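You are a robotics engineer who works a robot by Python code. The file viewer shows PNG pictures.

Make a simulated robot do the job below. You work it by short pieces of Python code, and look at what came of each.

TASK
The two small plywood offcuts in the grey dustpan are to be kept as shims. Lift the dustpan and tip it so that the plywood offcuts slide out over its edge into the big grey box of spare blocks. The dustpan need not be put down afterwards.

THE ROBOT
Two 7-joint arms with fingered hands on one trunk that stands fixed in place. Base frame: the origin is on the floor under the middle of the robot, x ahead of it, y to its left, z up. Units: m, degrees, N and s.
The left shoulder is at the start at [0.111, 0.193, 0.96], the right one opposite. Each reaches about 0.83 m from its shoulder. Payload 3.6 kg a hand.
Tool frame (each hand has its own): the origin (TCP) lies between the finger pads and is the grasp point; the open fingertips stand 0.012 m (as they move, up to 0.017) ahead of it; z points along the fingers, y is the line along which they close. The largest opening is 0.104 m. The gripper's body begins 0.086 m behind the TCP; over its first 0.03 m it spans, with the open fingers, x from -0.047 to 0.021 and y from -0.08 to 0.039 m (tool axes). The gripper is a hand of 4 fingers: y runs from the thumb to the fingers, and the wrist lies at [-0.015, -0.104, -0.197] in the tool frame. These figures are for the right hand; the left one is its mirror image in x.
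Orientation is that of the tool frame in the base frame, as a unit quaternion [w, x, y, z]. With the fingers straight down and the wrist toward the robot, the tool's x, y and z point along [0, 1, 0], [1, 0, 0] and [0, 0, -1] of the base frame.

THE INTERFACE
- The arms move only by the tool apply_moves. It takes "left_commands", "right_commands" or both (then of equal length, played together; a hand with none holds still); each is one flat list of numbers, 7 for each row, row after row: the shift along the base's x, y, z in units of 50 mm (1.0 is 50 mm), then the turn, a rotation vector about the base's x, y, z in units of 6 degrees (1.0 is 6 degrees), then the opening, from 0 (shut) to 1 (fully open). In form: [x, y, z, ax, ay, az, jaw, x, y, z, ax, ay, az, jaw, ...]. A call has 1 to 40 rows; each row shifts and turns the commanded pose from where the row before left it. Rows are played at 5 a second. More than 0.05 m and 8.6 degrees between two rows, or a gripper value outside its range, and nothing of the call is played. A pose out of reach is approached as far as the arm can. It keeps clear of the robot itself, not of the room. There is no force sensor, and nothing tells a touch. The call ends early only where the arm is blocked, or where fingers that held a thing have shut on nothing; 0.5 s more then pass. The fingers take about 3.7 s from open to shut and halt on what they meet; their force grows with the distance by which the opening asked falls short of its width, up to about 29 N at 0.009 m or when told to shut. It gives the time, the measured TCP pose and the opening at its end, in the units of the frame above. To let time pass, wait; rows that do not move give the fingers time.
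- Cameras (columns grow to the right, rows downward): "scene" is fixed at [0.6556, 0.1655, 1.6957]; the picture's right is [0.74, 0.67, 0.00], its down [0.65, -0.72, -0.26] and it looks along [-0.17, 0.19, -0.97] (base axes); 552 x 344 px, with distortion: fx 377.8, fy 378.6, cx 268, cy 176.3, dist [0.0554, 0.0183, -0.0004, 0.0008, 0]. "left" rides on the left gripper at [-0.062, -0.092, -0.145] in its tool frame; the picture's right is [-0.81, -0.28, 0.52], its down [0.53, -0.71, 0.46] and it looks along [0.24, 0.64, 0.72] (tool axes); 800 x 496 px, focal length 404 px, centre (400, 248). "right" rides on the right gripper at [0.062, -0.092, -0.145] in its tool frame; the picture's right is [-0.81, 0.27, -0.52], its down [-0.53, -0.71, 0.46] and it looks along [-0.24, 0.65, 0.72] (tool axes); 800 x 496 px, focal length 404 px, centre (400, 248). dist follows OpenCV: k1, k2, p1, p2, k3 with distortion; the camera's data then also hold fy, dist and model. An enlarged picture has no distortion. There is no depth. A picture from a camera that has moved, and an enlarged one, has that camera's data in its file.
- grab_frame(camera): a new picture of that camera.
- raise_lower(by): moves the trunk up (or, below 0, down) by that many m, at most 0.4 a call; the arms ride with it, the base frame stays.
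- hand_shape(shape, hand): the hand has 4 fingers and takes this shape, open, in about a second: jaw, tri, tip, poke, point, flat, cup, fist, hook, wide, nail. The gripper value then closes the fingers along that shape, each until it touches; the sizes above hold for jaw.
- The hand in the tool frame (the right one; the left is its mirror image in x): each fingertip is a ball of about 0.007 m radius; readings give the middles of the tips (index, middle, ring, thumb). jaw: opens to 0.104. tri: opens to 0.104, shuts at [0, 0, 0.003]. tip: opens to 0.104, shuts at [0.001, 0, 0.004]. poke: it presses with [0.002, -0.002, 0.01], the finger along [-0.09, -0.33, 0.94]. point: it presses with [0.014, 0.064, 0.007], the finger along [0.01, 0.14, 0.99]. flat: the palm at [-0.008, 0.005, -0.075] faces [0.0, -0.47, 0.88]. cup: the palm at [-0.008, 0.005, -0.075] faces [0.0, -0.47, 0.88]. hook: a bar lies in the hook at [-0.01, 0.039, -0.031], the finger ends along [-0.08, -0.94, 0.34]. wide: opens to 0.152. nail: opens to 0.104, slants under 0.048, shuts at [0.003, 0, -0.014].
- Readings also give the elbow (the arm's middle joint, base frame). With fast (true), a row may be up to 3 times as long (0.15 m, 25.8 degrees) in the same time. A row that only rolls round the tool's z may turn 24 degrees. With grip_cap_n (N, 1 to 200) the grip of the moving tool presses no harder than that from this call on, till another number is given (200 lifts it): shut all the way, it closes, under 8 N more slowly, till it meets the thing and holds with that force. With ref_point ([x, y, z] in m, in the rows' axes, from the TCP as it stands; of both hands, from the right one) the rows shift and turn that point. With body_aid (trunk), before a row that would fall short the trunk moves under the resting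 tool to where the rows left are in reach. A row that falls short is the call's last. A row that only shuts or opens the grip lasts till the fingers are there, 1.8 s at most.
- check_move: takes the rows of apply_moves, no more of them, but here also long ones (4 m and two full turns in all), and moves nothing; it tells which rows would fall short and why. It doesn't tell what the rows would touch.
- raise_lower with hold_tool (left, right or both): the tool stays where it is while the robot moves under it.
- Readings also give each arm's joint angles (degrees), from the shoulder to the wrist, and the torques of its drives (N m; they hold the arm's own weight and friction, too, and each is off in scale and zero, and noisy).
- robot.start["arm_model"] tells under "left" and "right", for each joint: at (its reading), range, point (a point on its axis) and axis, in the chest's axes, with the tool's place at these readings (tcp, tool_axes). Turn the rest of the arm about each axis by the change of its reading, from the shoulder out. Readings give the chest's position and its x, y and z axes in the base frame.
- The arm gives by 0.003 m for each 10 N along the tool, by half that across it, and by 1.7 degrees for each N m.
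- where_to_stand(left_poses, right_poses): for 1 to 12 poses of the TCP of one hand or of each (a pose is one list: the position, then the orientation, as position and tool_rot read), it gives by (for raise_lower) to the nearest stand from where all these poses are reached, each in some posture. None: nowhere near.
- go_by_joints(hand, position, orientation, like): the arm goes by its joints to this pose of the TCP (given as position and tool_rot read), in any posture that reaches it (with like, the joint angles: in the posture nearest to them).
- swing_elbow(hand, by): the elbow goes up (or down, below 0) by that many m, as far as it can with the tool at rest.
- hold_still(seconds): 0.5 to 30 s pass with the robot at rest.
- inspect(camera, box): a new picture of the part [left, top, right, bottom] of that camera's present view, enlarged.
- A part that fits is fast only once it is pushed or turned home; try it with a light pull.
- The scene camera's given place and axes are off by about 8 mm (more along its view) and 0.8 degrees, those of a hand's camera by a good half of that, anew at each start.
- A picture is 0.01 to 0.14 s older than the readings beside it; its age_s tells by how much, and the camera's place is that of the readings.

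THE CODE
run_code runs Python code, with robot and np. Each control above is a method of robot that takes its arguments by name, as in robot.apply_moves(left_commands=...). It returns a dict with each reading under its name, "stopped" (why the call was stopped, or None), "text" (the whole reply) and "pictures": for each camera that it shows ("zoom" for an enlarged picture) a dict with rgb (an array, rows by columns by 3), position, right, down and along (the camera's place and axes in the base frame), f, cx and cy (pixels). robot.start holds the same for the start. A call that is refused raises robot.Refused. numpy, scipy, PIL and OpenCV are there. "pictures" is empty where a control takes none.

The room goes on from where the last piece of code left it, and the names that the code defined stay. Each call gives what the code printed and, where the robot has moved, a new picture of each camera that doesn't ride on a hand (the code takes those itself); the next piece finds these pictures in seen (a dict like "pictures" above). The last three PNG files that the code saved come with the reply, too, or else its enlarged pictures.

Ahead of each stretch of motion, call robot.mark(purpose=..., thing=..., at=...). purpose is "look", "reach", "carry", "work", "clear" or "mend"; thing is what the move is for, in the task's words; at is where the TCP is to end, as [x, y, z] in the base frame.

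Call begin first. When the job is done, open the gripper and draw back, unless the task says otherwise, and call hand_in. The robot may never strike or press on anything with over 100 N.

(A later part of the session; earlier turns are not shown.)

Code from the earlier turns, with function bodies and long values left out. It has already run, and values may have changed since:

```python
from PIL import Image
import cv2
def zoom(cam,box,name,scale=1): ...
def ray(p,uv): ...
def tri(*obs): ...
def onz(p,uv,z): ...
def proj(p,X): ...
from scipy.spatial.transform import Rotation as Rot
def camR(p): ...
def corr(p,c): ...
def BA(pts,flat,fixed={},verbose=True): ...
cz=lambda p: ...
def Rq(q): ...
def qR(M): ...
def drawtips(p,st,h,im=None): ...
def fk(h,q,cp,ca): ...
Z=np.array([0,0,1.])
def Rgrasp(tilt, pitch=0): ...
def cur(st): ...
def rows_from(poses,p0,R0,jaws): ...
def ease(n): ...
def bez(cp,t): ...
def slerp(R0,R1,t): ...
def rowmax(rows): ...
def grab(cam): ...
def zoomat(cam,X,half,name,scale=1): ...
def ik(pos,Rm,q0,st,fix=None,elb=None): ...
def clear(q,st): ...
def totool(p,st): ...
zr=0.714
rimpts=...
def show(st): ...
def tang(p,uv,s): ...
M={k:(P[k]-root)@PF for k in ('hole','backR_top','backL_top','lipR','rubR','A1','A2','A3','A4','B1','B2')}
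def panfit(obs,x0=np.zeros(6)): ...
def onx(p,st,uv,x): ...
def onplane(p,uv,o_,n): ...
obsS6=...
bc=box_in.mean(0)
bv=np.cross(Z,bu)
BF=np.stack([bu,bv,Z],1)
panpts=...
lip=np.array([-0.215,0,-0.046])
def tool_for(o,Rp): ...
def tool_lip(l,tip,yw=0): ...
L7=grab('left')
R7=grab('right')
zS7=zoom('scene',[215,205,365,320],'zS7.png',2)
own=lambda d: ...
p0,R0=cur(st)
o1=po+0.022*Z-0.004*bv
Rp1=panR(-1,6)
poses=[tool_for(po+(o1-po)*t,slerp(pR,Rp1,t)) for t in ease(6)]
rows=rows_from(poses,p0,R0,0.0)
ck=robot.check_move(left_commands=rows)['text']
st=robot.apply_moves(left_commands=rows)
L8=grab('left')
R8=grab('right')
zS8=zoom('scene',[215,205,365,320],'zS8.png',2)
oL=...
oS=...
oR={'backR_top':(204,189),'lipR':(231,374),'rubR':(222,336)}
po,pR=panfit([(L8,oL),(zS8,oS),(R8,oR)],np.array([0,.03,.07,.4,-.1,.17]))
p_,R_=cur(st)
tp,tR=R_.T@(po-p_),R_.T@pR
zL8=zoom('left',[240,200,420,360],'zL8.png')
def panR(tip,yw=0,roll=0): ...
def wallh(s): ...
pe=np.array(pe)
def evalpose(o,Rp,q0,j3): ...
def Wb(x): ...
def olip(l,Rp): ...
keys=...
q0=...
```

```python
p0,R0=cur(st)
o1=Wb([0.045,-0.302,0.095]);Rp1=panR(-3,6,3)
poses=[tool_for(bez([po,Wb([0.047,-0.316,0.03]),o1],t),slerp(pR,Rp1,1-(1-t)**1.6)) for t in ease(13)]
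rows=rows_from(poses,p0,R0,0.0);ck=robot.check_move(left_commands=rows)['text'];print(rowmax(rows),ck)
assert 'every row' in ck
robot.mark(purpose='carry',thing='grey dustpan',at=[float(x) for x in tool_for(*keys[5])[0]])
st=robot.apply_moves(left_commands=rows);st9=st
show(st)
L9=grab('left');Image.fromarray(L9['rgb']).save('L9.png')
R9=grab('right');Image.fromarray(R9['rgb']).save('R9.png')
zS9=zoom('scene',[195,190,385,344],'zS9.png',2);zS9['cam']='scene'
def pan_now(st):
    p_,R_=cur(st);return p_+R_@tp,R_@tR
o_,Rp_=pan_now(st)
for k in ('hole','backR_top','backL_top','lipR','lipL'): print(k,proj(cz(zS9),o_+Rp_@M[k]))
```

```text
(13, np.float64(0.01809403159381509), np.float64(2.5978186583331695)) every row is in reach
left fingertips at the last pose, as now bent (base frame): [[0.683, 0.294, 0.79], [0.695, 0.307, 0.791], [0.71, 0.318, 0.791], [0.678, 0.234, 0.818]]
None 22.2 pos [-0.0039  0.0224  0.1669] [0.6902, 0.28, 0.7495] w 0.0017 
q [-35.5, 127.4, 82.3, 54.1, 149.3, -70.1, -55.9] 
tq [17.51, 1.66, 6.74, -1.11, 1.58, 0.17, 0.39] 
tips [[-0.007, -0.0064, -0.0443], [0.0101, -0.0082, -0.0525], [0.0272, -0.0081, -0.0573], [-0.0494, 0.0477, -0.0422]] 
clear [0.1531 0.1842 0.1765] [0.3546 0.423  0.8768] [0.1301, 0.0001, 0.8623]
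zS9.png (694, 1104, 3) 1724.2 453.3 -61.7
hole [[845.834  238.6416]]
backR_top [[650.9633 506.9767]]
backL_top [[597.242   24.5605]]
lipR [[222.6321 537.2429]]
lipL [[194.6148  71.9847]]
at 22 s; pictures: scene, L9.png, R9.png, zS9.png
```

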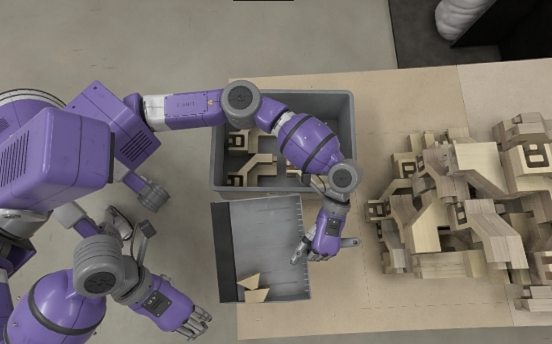

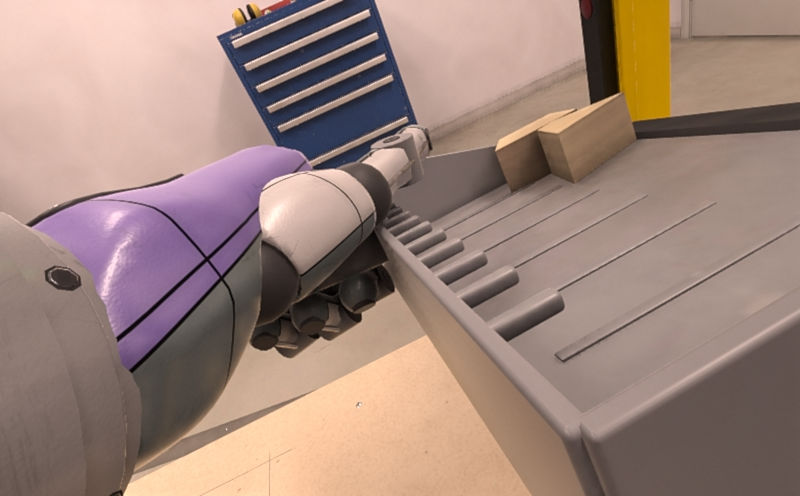

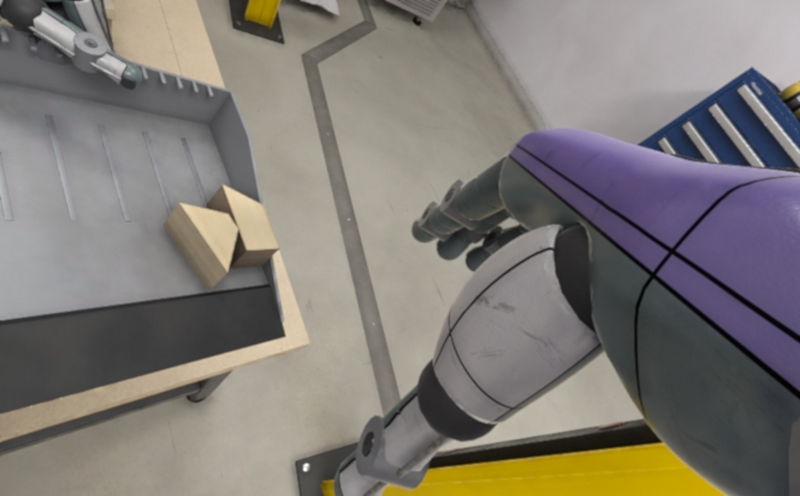

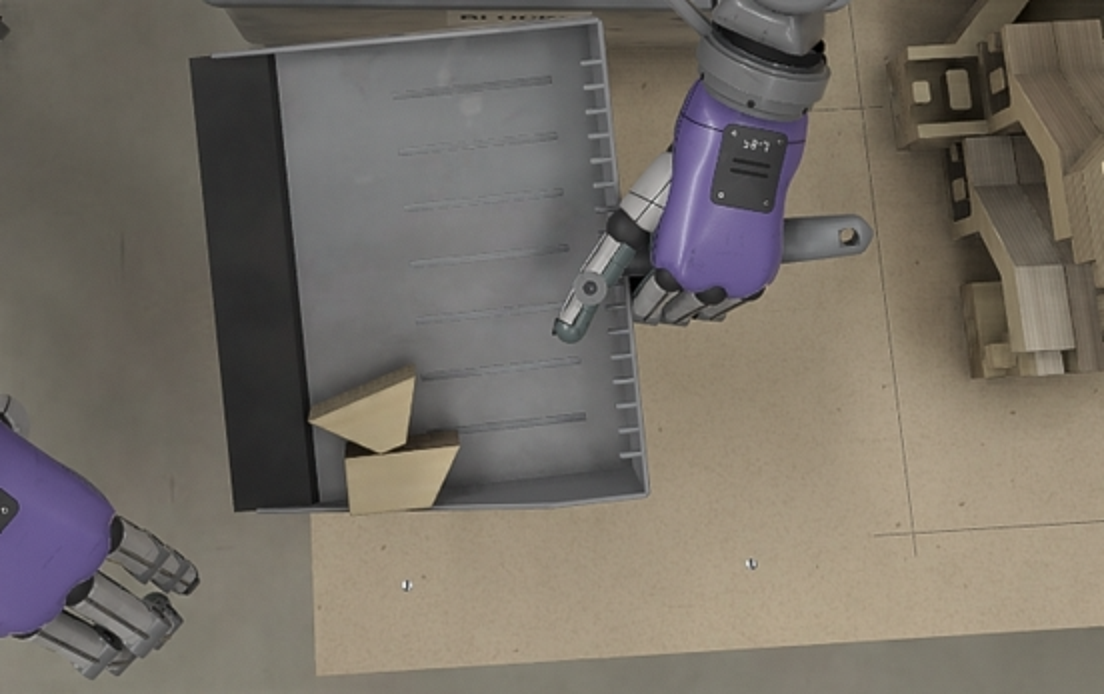

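```python
oL={'r0b':(560,358),'r1f':(714,202),'r2f':(644,194),'r3f':(596,189),'backL_top':(579,440)}
oS={'hole':(848,236),'backR_top':(650,495),'backL_top':(599,19),'lipR':(234,512),'lipL':(189,59),'rubR':(319,504),'rubL':(275,54),'r0b':(552,79),'r1b':(557,135),'r2b':(563,192),'r3b':(569,248),'r3f':(411,264),'r5b':(580,361),'r6b':(586,417)}
oR={'backR_top':(231,92),'lipR':(285,336),'rubR':(269,283)}
po,pR=panfit([(L9,oL),(zS9,oS),(R9,oR)],np.array([0,.03,.22,.2,0,.17]))
p_,R_=cur(st)
tp,tR=R_.T@(po-p_),R_.T@pR
print(tp,tR,Rot.from_matrix(BF.T@pR).as_euler('ZYX',degrees=True))
print((po+panpts@pR.T-bc)@BF)
print('tips in pan',(np.array(st['left_fingertips'])@R_.T+p_-po)@pR)
print('palm normal in pan',tR.T@[0,-.47,.88],'palm pt',tR.T@(np.array([0.008,0.005,-0.075])-tp),'cam in pan',tR.T@(np.array([-0.062,-0.092,-0.145])-tp),'wrist',tR.T@(np.array([0.015,-0.104,-0.197])-tp))
q0=np.array(st['left_joint angles'])
keys=[(po,pR),(Wb([0.042,-0.23,0.11]),panR(-2,5,6)),(Wb([0.04,-0.12,0.11]),panR(-2,4,4)),(Wb([0.04,0.03,0.11]),panR(3,2,4))]
for l,tip in (([-0.135,0.04,0.04],15),([-0.10,0.04,0.035],25),([-0.065,0.04,0.03],35),([-0.04,0.04,0.03],45),([-0.02,0.04,0.03],60)):
    Rp=panR(tip,2,4);keys.append((olip(l,Rp),Rp))
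for o,Rp in keys:
    r=evalpose(o,Rp,q0,82);print(r[0].round(0),np.array(r[1:]).round(3));q0=r[0]
print(robot.check_move(left_commands=rows_from([tool_for(*k) for k in keys[1:]],*cur(st),0.0))['text'])
```

```text
pan [-0.0129  0.0318  0.2289] [13.5057  2.2761  9.673 ] rms 20.567289885632196
[-0.0255  0.0113 -0.0569] [[ 0.9406 -0.2891 -0.1781]
 [-0.1543 -0.8311  0.5342]
 [-0.3025 -0.475  -0.8264]] [ 6.8204  1.1118 13.6354]
[[-0.1813 -0.2001  0.0855]
 [-0.1545 -0.4338  0.0284]
 [ 0.0321 -0.1746  0.0813]
 [ 0.0589 -0.4083  0.0243]
 [ 0.0343 -0.1853  0.126 ]
 [ 0.0611 -0.4189  0.069 ]
 [ 0.1718 -0.2873  0.0951]]
tips in pan [[ 0.0163  0.0034 -0.0231]
 [ 0.0352  0.0038 -0.0204]
 [ 0.0527  0.0011 -0.0194]
 [-0.0325 -0.0303  0.0116]]
palm normal in pan [-0.1936 -0.0274 -0.9783] palm pt [0.038  0.0042 0.0057] cam in pan [0.0083 0.1383 0.0242] wrist [0.0983 0.1507 0.047 ]
[-36. 127.  82.  54. 150. -70. -56.] [0.    0.562 0.153 0.1   0.085 0.877]
[-35. 116.  82.  61. 157. -72. -64.] [0.    0.546 0.149 0.097 0.072 0.87 ]
[-34. 104.  82.  62. 158. -83. -69.] [0.    0.545 0.145 0.085 0.062 0.863]
[ -30.   98.   82.   44.  153. -106.  -82.] [0.    0.578 0.145 0.057 0.049 0.861]
[ -22.  104.   82.   31.  145. -110.  -91.] [0.    0.593 0.16  0.06  0.047 0.883]
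[ -16.  109.   82.   23.  139. -111.  -99.] [0.    0.6   0.174 0.066 0.042 0.905]
[ -11.  111.   82.   22.  134. -109. -104.] [0.    0.6   0.184 0.075 0.036 0.921]
[  -3.  105.   82.   37.  130. -102. -103.] [0.    0.587 0.184 0.081 0.036 0.916]
[ 10.  94.  82.  62. 122. -94. -99.] [0.    0.544 0.167 0.086 0.034 0.886]
every row is in reach
left fingertips at the last pose, as now bent (base frame): [[0.469, 0.559, 0.957], [0.474, 0.565, 0.975], [0.481, 0.568, 0.99], [0.454, 0.497, 0.931]]
at 22 s; pictures: scene
```

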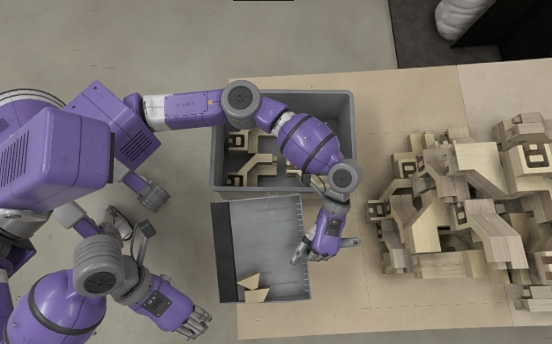

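```python
oL.pop('backL_top')
panfit([(zS9,oS),(R9,oR)],np.array([0,.03,.22,.2,0,.17]))
po,pR=panfit([(L9,oL),(zS9,oS),(R9,oR)],np.array([0,.03,.22,.2,0,.17]))
tp,tR=R_.T@(po-p_),R_.T@pR
print(tp,Rot.from_matrix(BF.T@pR).as_euler('ZYX',degrees=True))
print((po+panpts@pR.T-bc)@BF)
Rp1=panR(4,3,8);o1=Wb([0.055,0.025,0.12])
path=[(bez([po,Wb([0.045,-0.2,0.125]),o1],t),slerp(slerp(pR,panR(-4,5,5),t),slerp(panR(-4,5,5),Rp1,t),t)) for t in ease(16)]
q0=np.array(st['left_joint angles'])
for o,Rp in path[1::2]:
    r=evalpose(o,Rp,q0,88);print(r[0].round(0),np.array(r[1:]).round(3),Rot.from_matrix(BF.T@Rp).as_euler('ZYX',degrees=True));q0=r[0]
print((o1+panpts@Rp1.T-bc)@BF)
rows=rows_from([tool_for(*k) for k in path],*cur(st),0.0);print(rowmax(rows),robot.check_move(left_commands=rows)['text'])
```

```text
pan [-0.0138  0.0321  0.227 ] [13.9301  1.5173  9.5379] rms 0.45655489429522045
pan [-0.0133  0.0248  0.2347] [17.9877 -1.2497  9.5754] rms 15.38466194441877
[-0.0268  0.0198 -0.0599] [ 6.1984 -2.7117 17.8113]
[[-0.1802 -0.2037  0.0864]
 [-0.1518 -0.4323  0.0125]
 [ 0.0333 -0.1805  0.0966]
 [ 0.0617 -0.4091  0.0226]
 [ 0.0328 -0.1947  0.1403]
 [ 0.0612 -0.4234  0.0664]
 [ 0.1711 -0.2955  0.1093]]
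[-39. 126.  88.  55. 147. -71. -55.] [0.    0.56  0.147 0.1   0.098 0.868] [ 6.1505 -2.1533 16.7435]
[-39. 122.  88.  57. 150. -72. -58.] [0.    0.555 0.146 0.099 0.091 0.865] [ 5.945  -0.9462 14.2042]
[-39. 116.  88.  59. 154. -75. -61.] [0.    0.551 0.144 0.096 0.082 0.862] [ 5.5154  0.1005 11.2939]
[-39. 110.  88.  59. 156. -81. -65.] [0.    0.551 0.142 0.089 0.075 0.86 ] [4.9123 0.3511 8.9426]
[-38. 105.  88.  55. 157. -89. -69.] [0.    0.559 0.142 0.078 0.068 0.858] [ 4.255  -0.4012  7.6575]
[-37. 103.  88.  47. 156. -99. -74.] [0.    0.573 0.142 0.063 0.055 0.859] [ 3.6482 -1.8632  7.4214]
[ -36.  103.   88.   37.  154. -108.  -80.] [0.    0.588 0.144 0.047 0.05  0.861] [ 3.1865 -3.3433  7.7602]
[ -36.  105.   88.   30.  152. -113.  -82.] [0.    0.595 0.145 0.039 0.058 0.862] [ 3. -4.  8.]
[[-0.1638  0.1399  0.0764]
 [-0.1489 -0.0993  0.0428]
 [ 0.0504  0.1512  0.0914]
 [ 0.0653 -0.088   0.0578]
 [ 0.0476  0.1446  0.1368]
 [ 0.0624 -0.0946  0.1032]
 [ 0.1795  0.0315  0.1287]]
(16, np.float64(0.032553827594203194), np.float64(1.6015491605198344)) every row is in reach
left fingertips at the last pose, as now bent (base frame): [[0.472, 0.551, 0.806], [0.485, 0.564, 0.808], [0.499, 0.575, 0.809], [0.461, 0.491, 0.838]]
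at 22 s; pictures: scene
```

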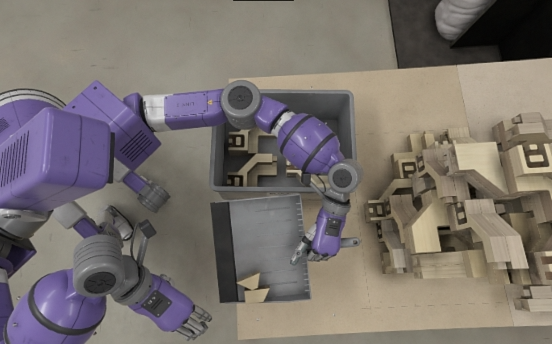

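```python
oL={'r1b':(560,358),'r2f':(714,202),'r3f':(644,194),'r4f':(596,189)}
po,pR=panfit([(L9,oL),(zS9,oS),(R9,oR)],np.array([0,.03,.22,.2,0,.17]))
tp,tR=R_.T@(po-p_),R_.T@pR
print(tp,Rot.from_matrix(BF.T@pR).as_euler('ZYX',degrees=True));print((po+panpts@pR.T-bc)@BF)
ex=np.array([-0.215,-0.085,-0.046])
def oex(l,Rp): return Wb(l)-Rp@ex
for yw in (15,22,30):
    q0=np.array(st['left_joint angles']);print('yaw',yw)
    for l,tip in (([-0.08,-0.05,0.045],2),([-0.06,-0.03,0.035],15),([-0.04,-0.015,0.03],25),([-0.02,0,0.025],35),([0,0,0.025],45),([0,0,0.025],60)):
        Rp=panR(tip,yw,5);r=evalpose(oex(l,Rp),Rp,q0,85);print(r[0].round(0),np.array(r[1:]).round(3));q0=r[0]
```

```text
pan [-0.014   0.0323  0.2274] [13.9075  1.6     9.5578] rms 0.5851261482862741
[-0.0262  0.0103 -0.0554] [ 6.6259  0.4252 13.9766]
[[-0.1819 -0.1987  0.0822]
 [-0.1552 -0.432   0.0238]
 [ 0.0317 -0.1739  0.0806]
 [ 0.0584 -0.4072  0.0222]
 [ 0.0333 -0.1849  0.1253]
 [ 0.06   -0.4182  0.0668]
 [ 0.1708 -0.2871  0.0951]]
yaw 15
[ -35.  108.   85.   11.  151. -112.  -87.] [19.906  0.603  0.148  0.05   0.062  0.867]
[ -21.  108.   85.   11.  137. -111.  -94.] [17.754  0.603  0.168  0.063  0.05   0.895]
[ -12.  109.   85.   11.  128. -109.  -99.] [14.559  0.603  0.181  0.071  0.043  0.915]
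[  -4.  110.   85.   11.  121. -108. -105.] [7.996 0.603 0.192 0.078 0.036 0.932]
[   1.  121.   85.   -8.  114. -111. -120.] [0.    0.595 0.213 0.09  0.035 0.977]
[   9.  141.   85.  -46.  101. -112. -149.] [0.    0.53  0.241 0.109 0.032 1.057]
yaw 22
[ -33.  105.   85.   11.  150. -111.  -85.] [5.758 0.603 0.148 0.051 0.063 0.866]
[ -18.  105.   85.   11.  134. -110.  -91.] [4.125 0.603 0.169 0.061 0.051 0.895]
[  -7.  106.   85.   11.  123. -108.  -96.] [1.204 0.603 0.183 0.068 0.044 0.916]
[   3.   99.   85.   30.  115. -103.  -93.] [0.    0.594 0.177 0.072 0.036 0.902]
[ 11.  93.  85.  48. 110. -98. -89.] [0.    0.572 0.166 0.074 0.035 0.884]
[ 23.  83.  85.  77. 101. -96. -81.] [0.    0.507 0.136 0.071 0.032 0.839]
yaw 30
[-26.  87.  85.  40. 145. -97. -73.] [0.    0.584 0.141 0.067 0.06  0.849]
[ -7.  87.  85.  41. 126. -99. -75.] [0.    0.582 0.145 0.065 0.051 0.855]
[  4.  88.  85.  44. 115. -99. -77.] [0.    0.578 0.149 0.065 0.044 0.86 ]
[ 13.  87.  85.  51. 106. -99. -79.] [0.    0.567 0.149 0.066 0.037 0.859]
[ 18.  86.  85.  62. 101. -97. -77.] [0.    0.545 0.144 0.069 0.036 0.851]
[ 27.  79.  85.  86.  93. -97. -72.] [0.    0.48  0.123 0.065 0.033 0.82 ]
at 22 s; pictures: none, as the robot has not moved
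```

```python
zA=zoom('scene',[130,70,390,220],'zA.png',2);zA['cam']='scene'
ps=fk('left',st['left_joint angles'],st['chest position'],st['chest axes'])[2]
def armballs(ps):
    out=[]
    for t in np.linspace(0.2,1,12): out.append((ps[1]+(ps[3]-ps[1])*t,0.052))
    for t in np.linspace(0,1,6): out.append((ps[3]+(ps[4]-ps[3])*t,0.05))
    for t in np.linspace(0,1,20): out.append((ps[4]+(ps[5]-ps[4])*t,np.interp(t,[0,.2,.5,.8,1],[.04,.058,.056,.04,.036])))
    return np.array([o[0] for o in out]),np.array([o[1] for o in out])
im=zA['rgb'].copy();c_,r_=armballs(ps)
for X,rr in list(zip(c_,r_))[::2]:
    uv=proj(cz(zA),X)[0];cv2.circle(im,(int(uv[0]),int(uv[1])),int(zA['f']*rr/((X-zA['position'])@zA['along'])),(0,255,0),1)
Image.fromarray(im).save('zA.png')
def ev2(o,Rp,q0,ez):
    p,Rm=tool_for(o,Rp);q,e=ik(p,Rm,q0,st,elb=ez);ps=fk('left',q,st['chest position'],st['chest axes'])[2]
    W=o+pe@Rp.T;c_,r_=armballs(ps);D=np.linalg.norm(c_[:,None]-W[None],axis=2).min(1)-r_
    return q,np.array([e,np.linalg.norm(ps[5]-ps[1]),D[:18].min(),D[18:].min(),np.linalg.norm(rimpts[:,None]-W[None],axis=2).min()]).round(3)
for yw in (22,30,38):
    q0=np.array(st['left_joint angles']);print('yaw',yw)
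    for l,tip in (([-0.105,-0.06,0.03],4),([-0.085,-0.04,0.025],15),([-0.07,-0.03,0.02],25),([-0.05,-0.02,0.02],35),([-0.03,-0.01,0.02],45)):
        Rp=panR(tip,yw,4);o=oex(l,Rp)
        q,r=ev2(o,Rp,q0,0.855);print(q.round(0),r,ev2(o,Rp,q,0.89)[1]);q0=q
```

```text
zA.png (694, 1104, 3) 1615.8 586.3 479.7
yaw 22
[-83.  89. 134.  42. 152. -97. -79.] [0.001 0.58  0.044 0.015 0.045] [0.    0.58  0.062 0.025 0.045]
[  66.   89.    6.   41.  133. -100.  -80.] [0.004 0.582 0.033 0.009 0.038] [0.    0.582 0.059 0.024 0.038]
[ 12.  88.  70.  49. 123. -99. -80.] [0.001 0.571 0.037 0.011 0.032] [0.    0.571 0.066 0.027 0.032]
[ 15.  87.  77.  55. 115. -99. -81.] [0.    0.56  0.038 0.012 0.03 ] [0.    0.56  0.071 0.03  0.03 ]
[ -4.  86. 100.  62. 111. -96. -82.] [0.    0.544 0.047 0.017 0.029] [0.    0.544 0.08  0.035 0.029]
yaw 30
[-48.  77.  98.  58. 154. -86. -75.] [0.    0.553 0.074 0.03  0.041] [0.    0.553 0.086 0.037 0.041]
[-42.  78. 107.  57. 140. -89. -75.] [0.    0.555 0.066 0.026 0.038] [0.    0.555 0.083 0.036 0.038]
[-39.  77. 113.  62. 131. -88. -74.] [0.    0.544 0.068 0.027 0.033] [0.    0.544 0.088 0.038 0.033]
[-35.  77. 119.  67. 122. -88. -75.] [0.    0.533 0.068 0.026 0.031] [0.    0.533 0.092 0.04  0.031]
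[-34.  77. 123.  73. 116. -87. -75.] [0.    0.517 0.072 0.029 0.029] [0.    0.517 0.098 0.044 0.029]
yaw 38
[-47.  66.  96.  71. 153. -77. -70.] [0.    0.523 0.097 0.043 0.039] [0.    0.523 0.108 0.049 0.039]
[-44.  67. 105.  70. 142. -79. -70.] [0.    0.525 0.093 0.039 0.036] [0.    0.525 0.106 0.047 0.036]
[-42.  67. 112.  74. 132. -79. -69.] [0.    0.515 0.094 0.039 0.032] [0.    0.515 0.109 0.049 0.032]
[-40.  68. 119.  78. 123. -80. -68.] [0.    0.504 0.092 0.038 0.032] [0.    0.504 0.111 0.05  0.032]
[-38.  69. 124.  83. 116. -79. -68.] [0.    0.488 0.093 0.038 0.03 ] [0.    0.488 0.115 0.051 0.03 ]
at 22 s; pictures: zA.png
```

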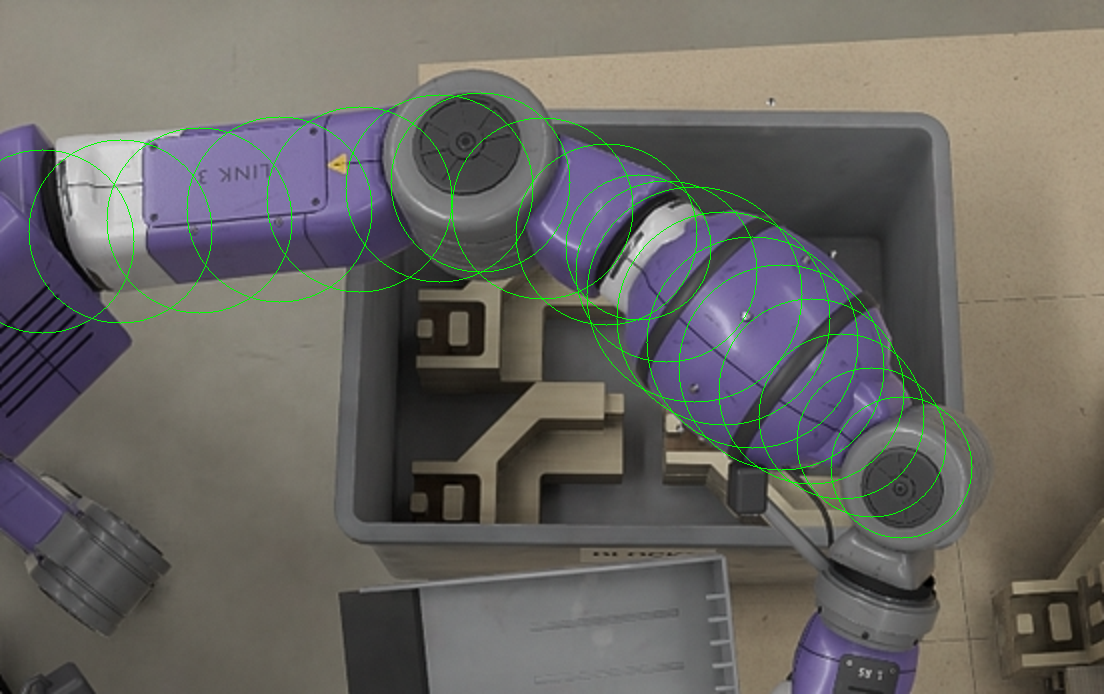

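```python
Rp1=panR(4,30,4);o1=oex([-0.095,-0.05,0.038],Rp1)
Rm_=panR(-5,14,1)
path=[(bez([po,Wb([0.05,-0.14,0.125]),o1],t),slerp(slerp(pR,Rm_,t),slerp(Rm_,Rp1,t),t)) for t in ease(20)]
q0=np.array(st['left_joint angles'])
for o,Rp in path[1::2]:
    q0,r=ev2(o,Rp,q0,0.855);print(q0.round(0),r,Rot.from_matrix(BF.T@Rp).as_euler('ZYX',degrees=True).round(1),((o+pe@Rp.T)[:,2].min()-zr).round(3))
rows=rows_from([tool_for(*k) for k in path],*cur(st),0.0);ck=robot.check_move(left_commands=rows)['text'];print(rowmax(rows),ck)
assert 'every row' in ck
robot.mark(purpose='carry',thing='grey dustpan',at=[float(x) for x in tool_for(o1,Rp1)[0]])
st=robot.apply_moves(left_commands=rows);st10=st
show(st)
L10=grab('left');Image.fromarray(L10['rgb']).save('L10.png')
zS10=zoom('scene',[170,20,400,220],'zS10.png',2);zS10['cam']='scene'
o_,Rp_=pan_now(st)
for k in ('hole','backR_top','backL_top','lipR','lipL'): print(k,proj(cz(zS10),o_+Rp_@M[k]))
```

```text
[-44. 126.  98.  56. 139. -73. -52.] [0.    0.558 0.117 0.05  0.082] [ 7.1  0.6 13.2] 0.025
[-43. 121.  97.  60. 142. -71. -53.] [0.    0.549 0.12  0.052 0.077] [ 8.3  1.1 11.4] 0.033
[-43. 113.  96.  65. 145. -70. -54.] [0.    0.538 0.122 0.053 0.072] [10.3  1.5  9.1] 0.042
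[-42. 105.  94.  69. 149. -70. -57.] [0.    0.528 0.121 0.053 0.067] [13.   1.7  6.9] 0.05
[-38.  97.  90.  71. 152. -72. -60.] [0.    0.523 0.115 0.05  0.063] [16.2  1.4  5.2] 0.056
[-290.   91.  341.   70.  153.  -75.  -63.] [0.007 0.525 0.099 0.045 0.059] [19.9  0.6  4.1] 0.058
[128.  96. -76.  66. 154. -80. -67.] [0.    0.535 0.085 0.038 0.056] [23.5 -0.7  3.7] 0.055
[131.  99. -79.  60. 153. -85. -71.] [0.    0.549 0.075 0.031 0.047] [26.8 -2.2  3.7] 0.046
[132. 100. -79.  54. 152. -89. -74.] [0.    0.562 0.066 0.025 0.053] [29.1 -3.5  3.9] 0.039
[132. 100. -79.  51. 152. -90. -75.] [0.    0.567 0.061 0.023 0.05 ] [30. -4.  4.] 0.035
(20, np.float64(0.03326340487675052), np.float64(1.9755797183330381)) every row is in reach
left fingertips at the last pose, as now bent (base frame): [[0.395, 0.62, 0.8], [0.401, 0.638, 0.803], [0.409, 0.653, 0.805], [0.413, 0.56, 0.83]]
None 26.7 pos [-0.0152  0.4465  0.1801] [0.4189, 0.6061, 0.7627] w 0.0016 
q [-29.6, 80.1, 88.7, 51.6, 145.4, -91.7, -72.2] 
tq [4.23, 5.47, 6.24, 0.78, 1.56, 0.09, 0.42] 
tips [[-0.0078, -0.0071, -0.0446], [0.0106, -0.0095, -0.0525], [0.0262, -0.0077, -0.0579], [-0.0494, 0.0477, -0.0422]] 
clear [0.148  0.1562 0.1865] [0.1193 0.5052 0.8429] [0.1292, 0.0003, 0.8643]
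zS10.png (694, 1104, 3) 1323.0 494.1 540.9
hole [[748.3463 119.7465]]
backR_top [[700.1293 335.5151]]
backL_top [[533.269   68.9605]]
lipR [[445.2937 491.9212]]
lipL [[295.0691 229.4126]]
at 27 s; pictures: scene, L10.png, zS10.png
```

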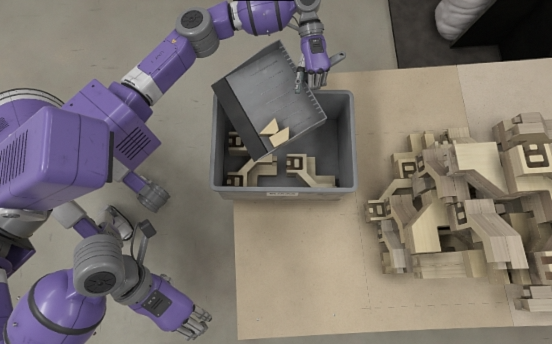

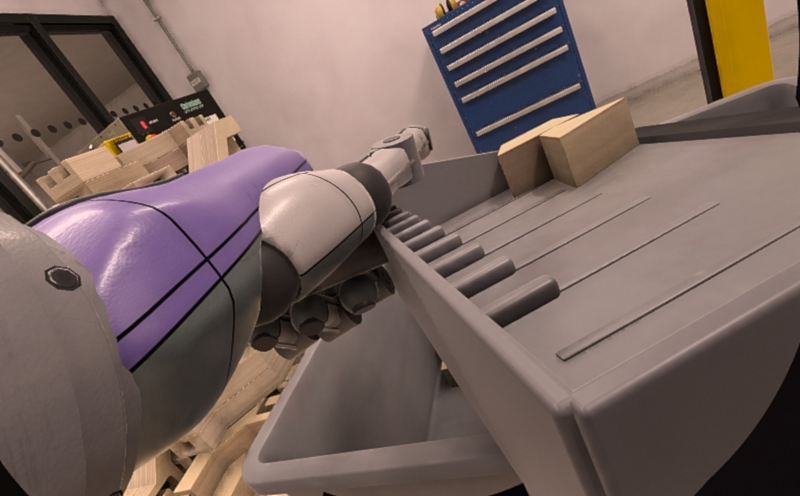

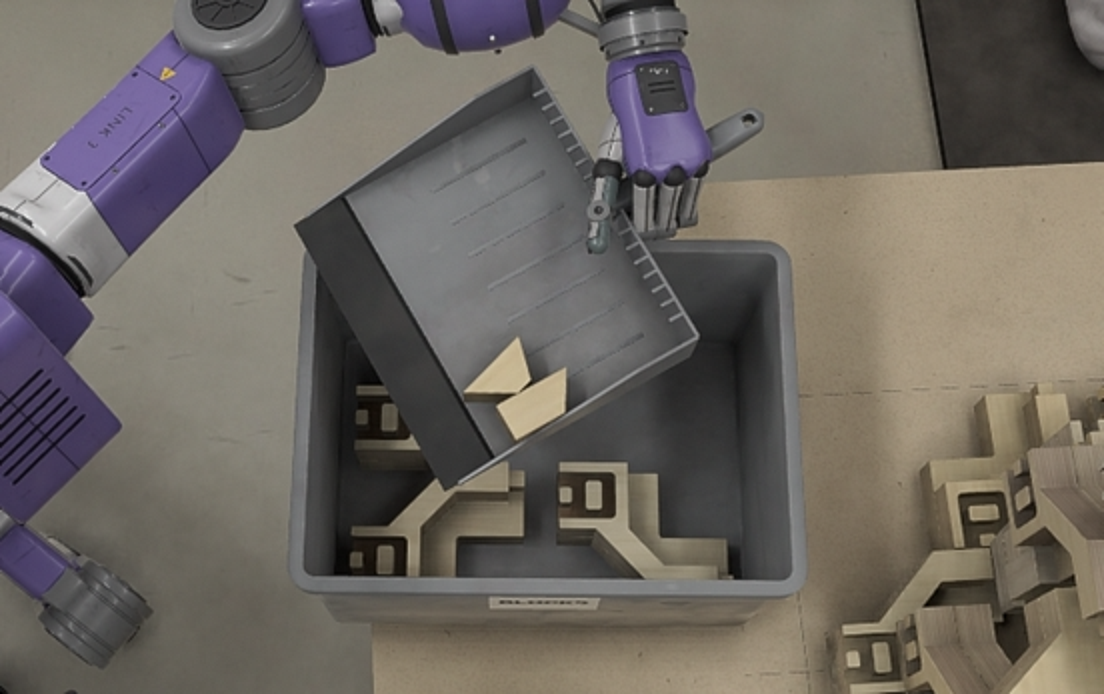

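```python
def pourpose(tip):
    l=[np.interp(tip,[4,15,25,35,45,70],x) for x in ([-0.095,-0.075,-0.055,-0.035,-0.02,-0.01],[-0.05,-0.033,-0.02,-0.008,0,0],[0.038,0.027,0.02,0.016,0.015,0.015])]
    Rp=panR(tip,30,4);return oex(l,Rp),Rp
path=[pourpose(4+38*t) for t in ease(16)]
q0=np.array(st['left_joint angles'])
for o,Rp in path[1::2]:
    q0,r=ev2(o,Rp,q0,0.845);print(q0.round(0),r)
rows=rows_from([tool_for(*k) for k in path],*cur(st),0.0);ck=robot.check_move(left_commands=rows)['text'];print(rowmax(rows),ck)
assert 'every row' in ck
robot.mark(purpose='work',thing='grey dustpan: tip the plywood offcuts into the big grey box',at=[float(x) for x in tool_for(*path[-1])[0]])
st=robot.apply_moves(left_commands=rows);st11=st
show(st)
L11=grab('left');Image.fromarray(L11['rgb']).save('L11.png')
zS11=zoom('scene',[170,20,400,220],'zS11.png',2);zS11['cam']='scene'
```

```text
[-30.  81.  91.  51. 144. -92. -73.] [0.    0.568 0.055 0.019 0.049]
[-25.  81.  92.  50. 138. -93. -73.] [0.    0.568 0.052 0.018 0.046]
[-19.  82.  94.  51. 130. -94. -74.] [0.    0.567 0.048 0.016 0.04 ]
[-12.  82.  95.  53. 122. -95. -75.] [0.    0.563 0.046 0.015 0.034]
[ -8.  82.  97.  57. 116. -95. -76.] [0.    0.556 0.046 0.015 0.029]
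[ -9.  82. 101.  61. 112. -94. -76.] [0.    0.547 0.049 0.017 0.026]
[-12.  81. 106.  65. 111. -93. -76.] [0.    0.538 0.053 0.019 0.025]
[-13.  80. 108.  66. 110. -93. -77.] [0.    0.535 0.055 0.02  0.024]
(16, np.float64(0.011372995777266054), np.float64(3.5439453124999996)) every row is in reach
left fingertips at the last pose, as now bent (base frame): [[0.391, 0.632, 0.908], [0.395, 0.644, 0.922], [0.401, 0.653, 0.934], [0.407, 0.564, 0.9]]
None 30.3 pos [0.0094 0.4715 0.2925] [0.4227, 0.641, 0.8751] w 0.0016 
q [-26.0, 79.8, 117.0, 65.6, 113.8, -90.4, -77.4] 
tq [3.82, 5.61, 5.19, 2.17, 1.13, 0.96, 0.25] 
tips [[-0.0078, -0.0071, -0.0446], [0.0106, -0.0095, -0.0525], [0.0263, -0.0093, -0.0579], [-0.0494, 0.0477, -0.0422]] 
clear [0.1569 0.1672 0.2207] [0.1108 0.5058 0.8511] [0.1292, 0.0016, 0.8622]
zS11.png (694, 1104, 3) 1323.0 494.1 540.9
at 30 s; pictures: scene, L11.png, zS11.png
```

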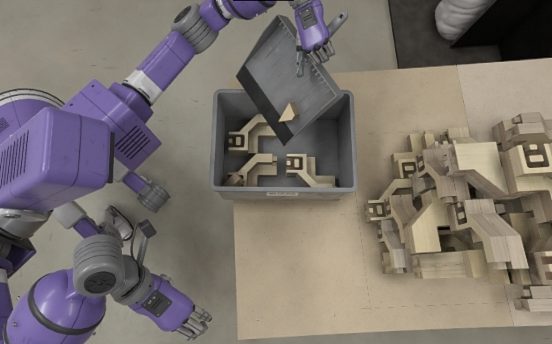

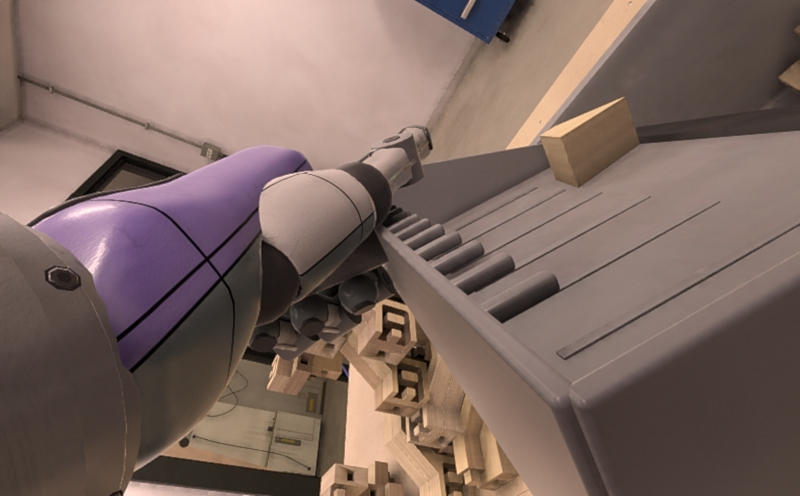

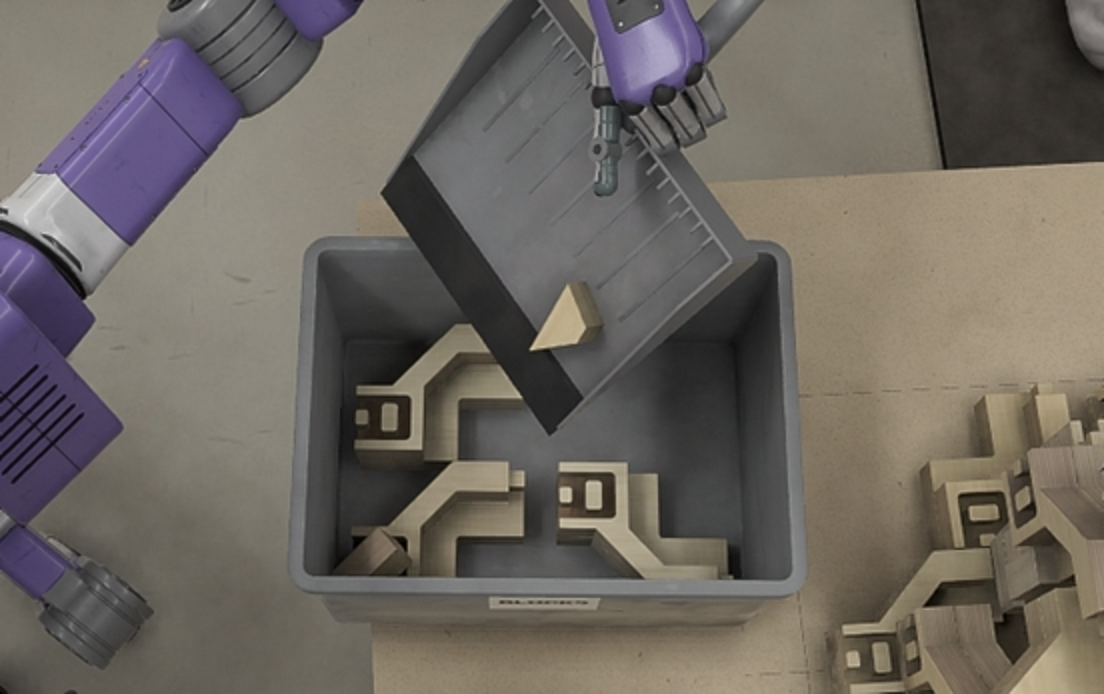

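```python
def pourpose2(tip):
    l=[np.interp(tip,[42,62,80],x) for x in ([-0.0245,0.035,0.05],[-0.0024,-0.002,-0.002],[0.0153,0.014,0.014])]
    Rp=panR(tip,30,4);return oex(l,Rp),Rp
path=[pourpose2(42+21*t) for t in ease(10)]
q0=np.array(st['left_joint angles'])
for o,Rp in path[1::2]:
    q0,r=ev2(o,Rp,q0,0.85);print(q0.round(0),r)
rows=rows_from([tool_for(*k) for k in path],*cur(st),0.0);ck=robot.check_move(left_commands=rows)['text'];print(rowmax(rows),ck)
assert 'every row' in ck
robot.mark(purpose='work',thing='grey dustpan: tip the plywood offcuts into the big grey box',at=[float(x) for x in tool_for(*path[-1])[0]])
st=robot.apply_moves(left_commands=rows);st12=st
show(st)
L12=grab('left');Image.fromarray(L12['rgb']).save('L12.png')
zS12=zoom('scene',[170,20,400,220],'zS12.png',2);zS12['cam']='scene'
```

```text
[-24.  80. 116.  68. 112. -90. -77.] [0.    0.53  0.063 0.024 0.024]
[-23.  80. 117.  72. 109. -88. -78.] [0.    0.521 0.069 0.027 0.023]
[-24.  80. 119.  76. 107. -85. -78.] [0.    0.508 0.077 0.032 0.021]
[-25.  79. 120.  81. 105. -83. -79.] [0.    0.495 0.085 0.036 0.02 ]
[-26.  78. 121.  83. 105. -81. -79.] [0.    0.488 0.089 0.038 0.02 ]
(10, np.float64(0.009022053644946532), np.float64(3.1080000000000023)) every row is in reach
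left fingertips at the last pose, as now bent (base frame): [[0.413, 0.601, 0.949], [0.415, 0.607, 0.966], [0.419, 0.613, 0.982], [0.431, 0.54, 0.92]]
None 32.6 pos [0.0152 0.4392 0.3429] [0.4473, 0.6192, 0.9255] w 0.0016 
q [-23.0, 78.6, 118.8, 82.4, 104.2, -82.3, -79.2] 
tq [3.85, 6.85, 5.36, 0.82, 0.64, 1.09, 0.14] 
tips [[-0.0078, -0.0071, -0.0446], [0.0106, -0.0095, -0.0525], [0.0263, -0.0093, -0.0579], [-0.0494, 0.0477, -0.0422]] 
clear [0.1573 0.1676 0.2236] [0.104  0.505  0.8476] [0.1292, 0.0015, 0.8622]
zS12.png (694, 1104, 3) 1323.0 494.1 540.9
at 33 s; pictures: scene, L12.png, zS12.png
```

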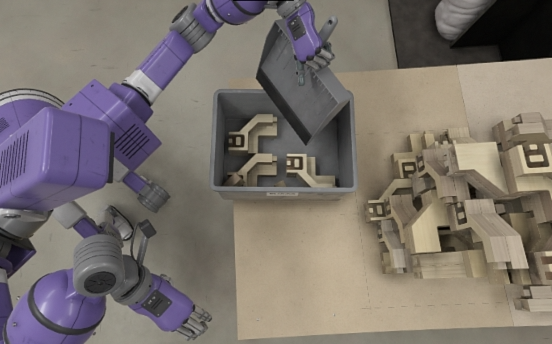

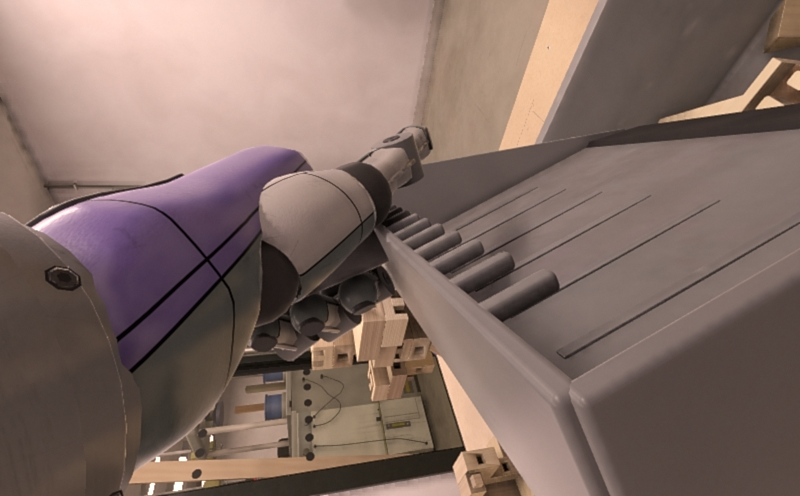

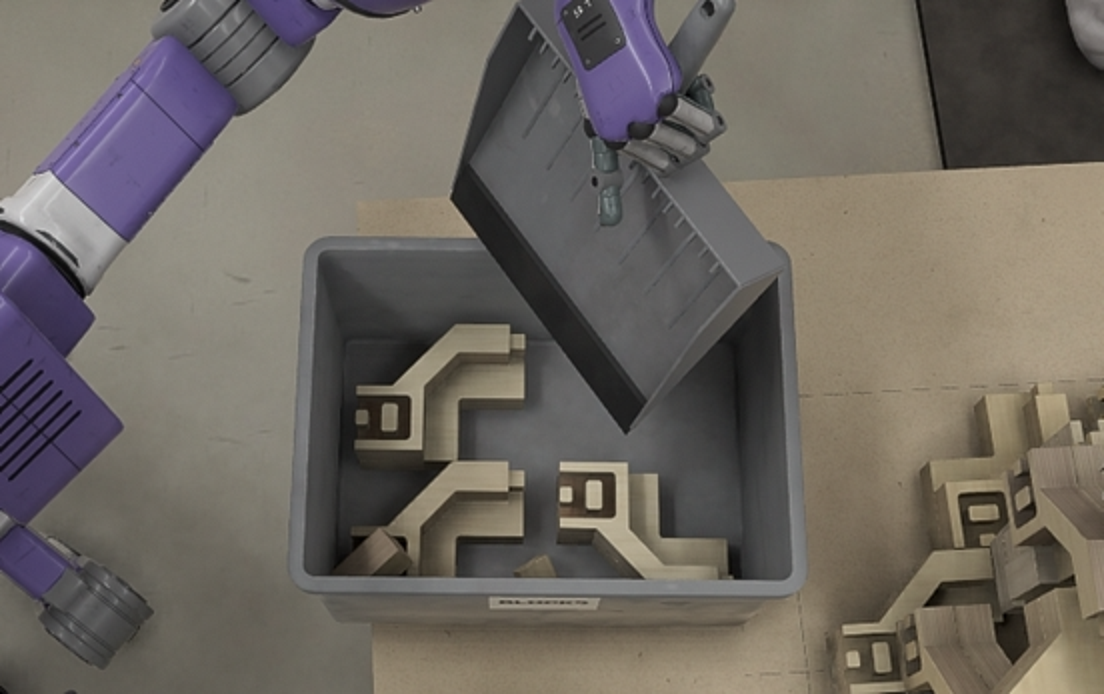

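```python
o0,Rp0=pan_now(st)
l0=(o0+Rp0@ex-bc)@BF;l1=np.array([-0.07,0.01,0.085]);Rp1=panR(25,30,4)
path=[]
for t in ease(10):
    Rp=slerp(Rp0,Rp1,t);path.append((oex(l0+(l1-l0)*t,Rp),Rp))
q0=np.array(st['left_joint angles'])
for o,Rp in path[1::2]:
    q0,r=ev2(o,Rp,q0,0.86);print(q0.round(0),r)
rows=rows_from([tool_for(*k) for k in path],*cur(st),0.0);ck=robot.check_move(left_commands=rows)['text'];print(rowmax(rows),ck)
assert 'every row' in ck and r[3]>0.003
robot.mark(purpose='clear',thing='grey dustpan',at=[float(x) for x in tool_for(*path[-1])[0]])
st=robot.apply_moves(left_commands=rows);show(st)
zE=zoom('scene',[195,70,385,215],'zE.png',2)
zE2=zoom('scene',[215,150,305,200],'zE2.png',2)
```

```text
[-35.  79. 129.  78. 108. -83. -79.] [0.    0.503 0.084 0.036 0.029]
[-21.  84. 123.  67. 105. -94. -77.] [0.    0.533 0.05  0.018 0.047]
[  98.   85.   19.   54.   93. -109.  -75.] [ 0.001  0.561  0.001 -0.011  0.069]
[ 126.   79.   10.   44.   75. -120.  -74.] [ 0.098  0.578 -0.035 -0.041  0.087]
[ 129.   80.    7.   41.   75. -121.  -73.] [ 0.173  0.583 -0.038 -0.044  0.094]
(10, np.float64(0.01143471724255699), np.float64(5.600365919121724)) every row is in reach
left fingertips at the last pose, as now bent (base frame): [[0.365, 0.653, 0.924], [0.37, 0.669, 0.934], [0.376, 0.682, 0.942], [0.381, 0.586, 0.933]]
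Traceback (most recent call last):
  File "code36", line 11, in <module>
    assert 'every row' in ck and r[3]>0.003
           ^^^^^^^^^^^^^^^^^^^^^^^^^^^^^^^^
AssertionError
at 33 s; pictures: scene
```

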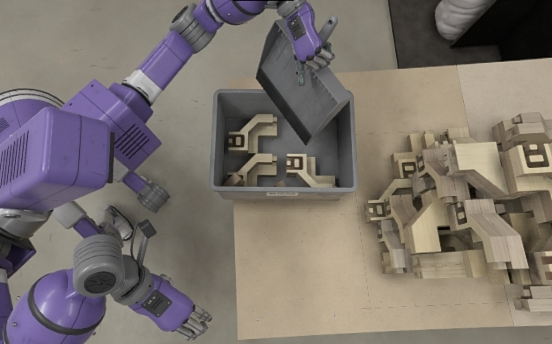

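```python
zE=zoom('scene',[195,70,385,215],'zE.png',2)
zE2=zoom('scene',[215,150,305,200],'zE2.png',2)
zE3=zoom('left',[620,0,800,130],'zE3.png')
```

```text
zE.png (694, 1104, 3) 1817.4 447.9 508.1
zE2.png (694, 1104, 3) 4638.0 650.5 362.7
zE3.png (496, 800, 3) 1540.6 -726.2 946.2
at 33 s; pictures: zE.png, zE2.png, zE3.png
```

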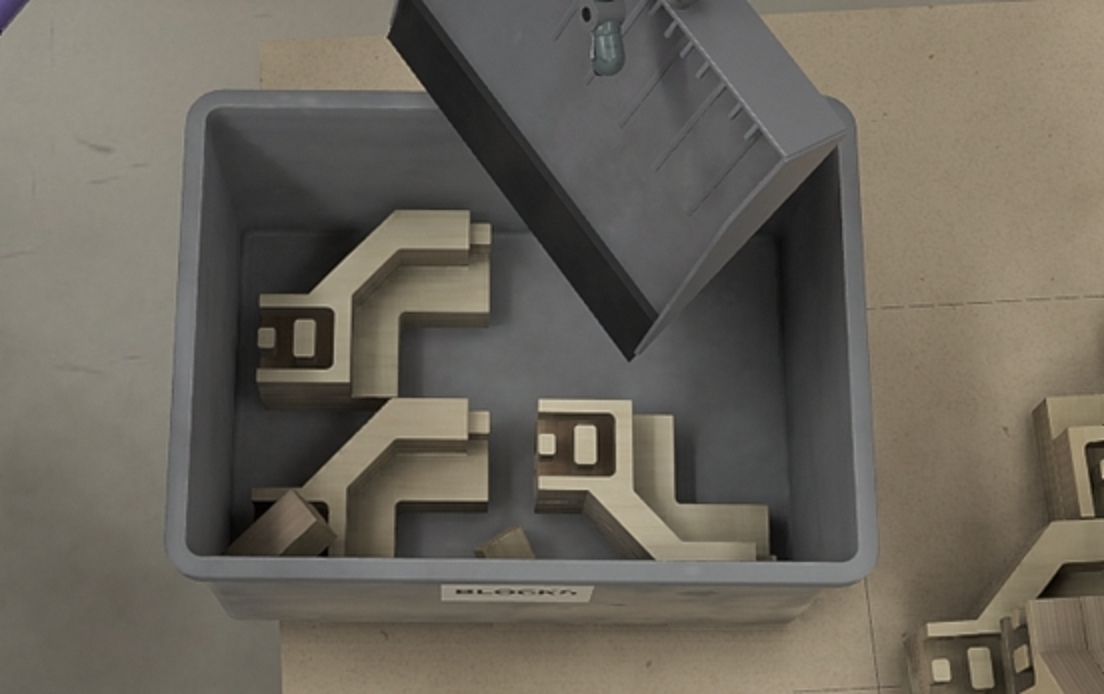

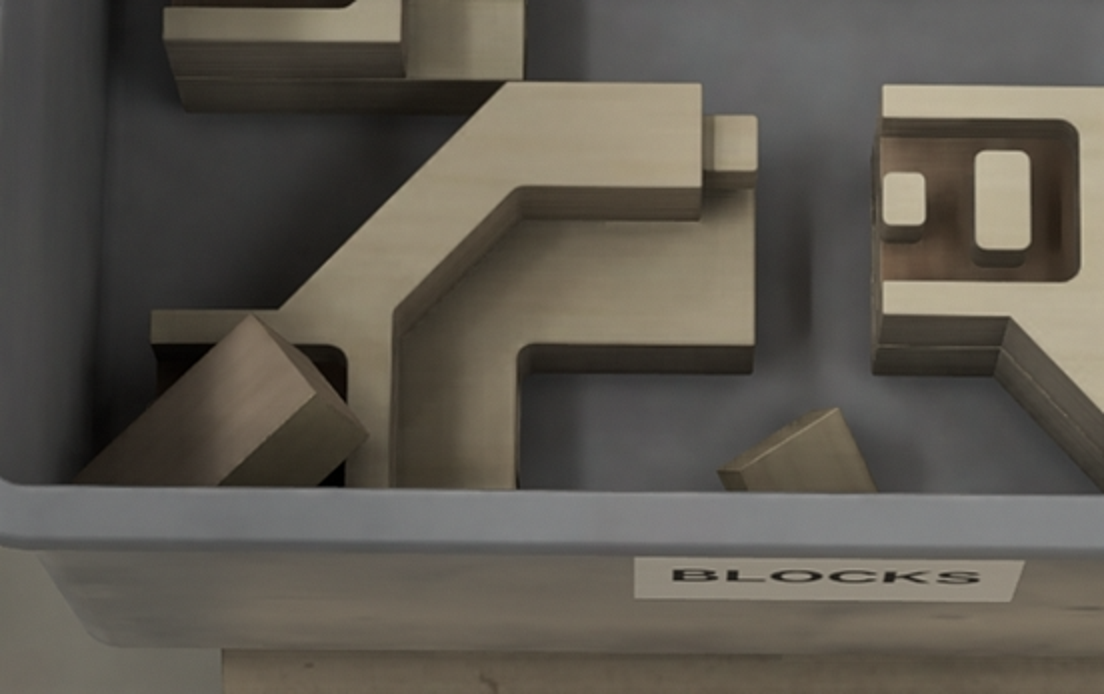

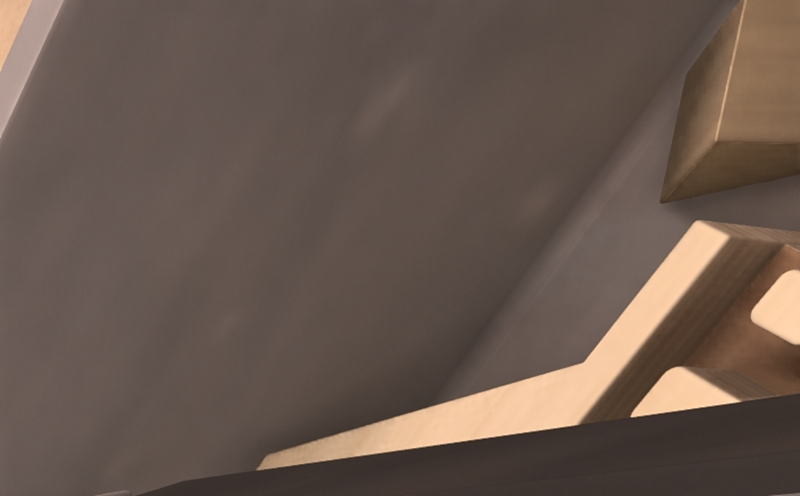

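Request:
hand_in()

```text
Handed in.
```

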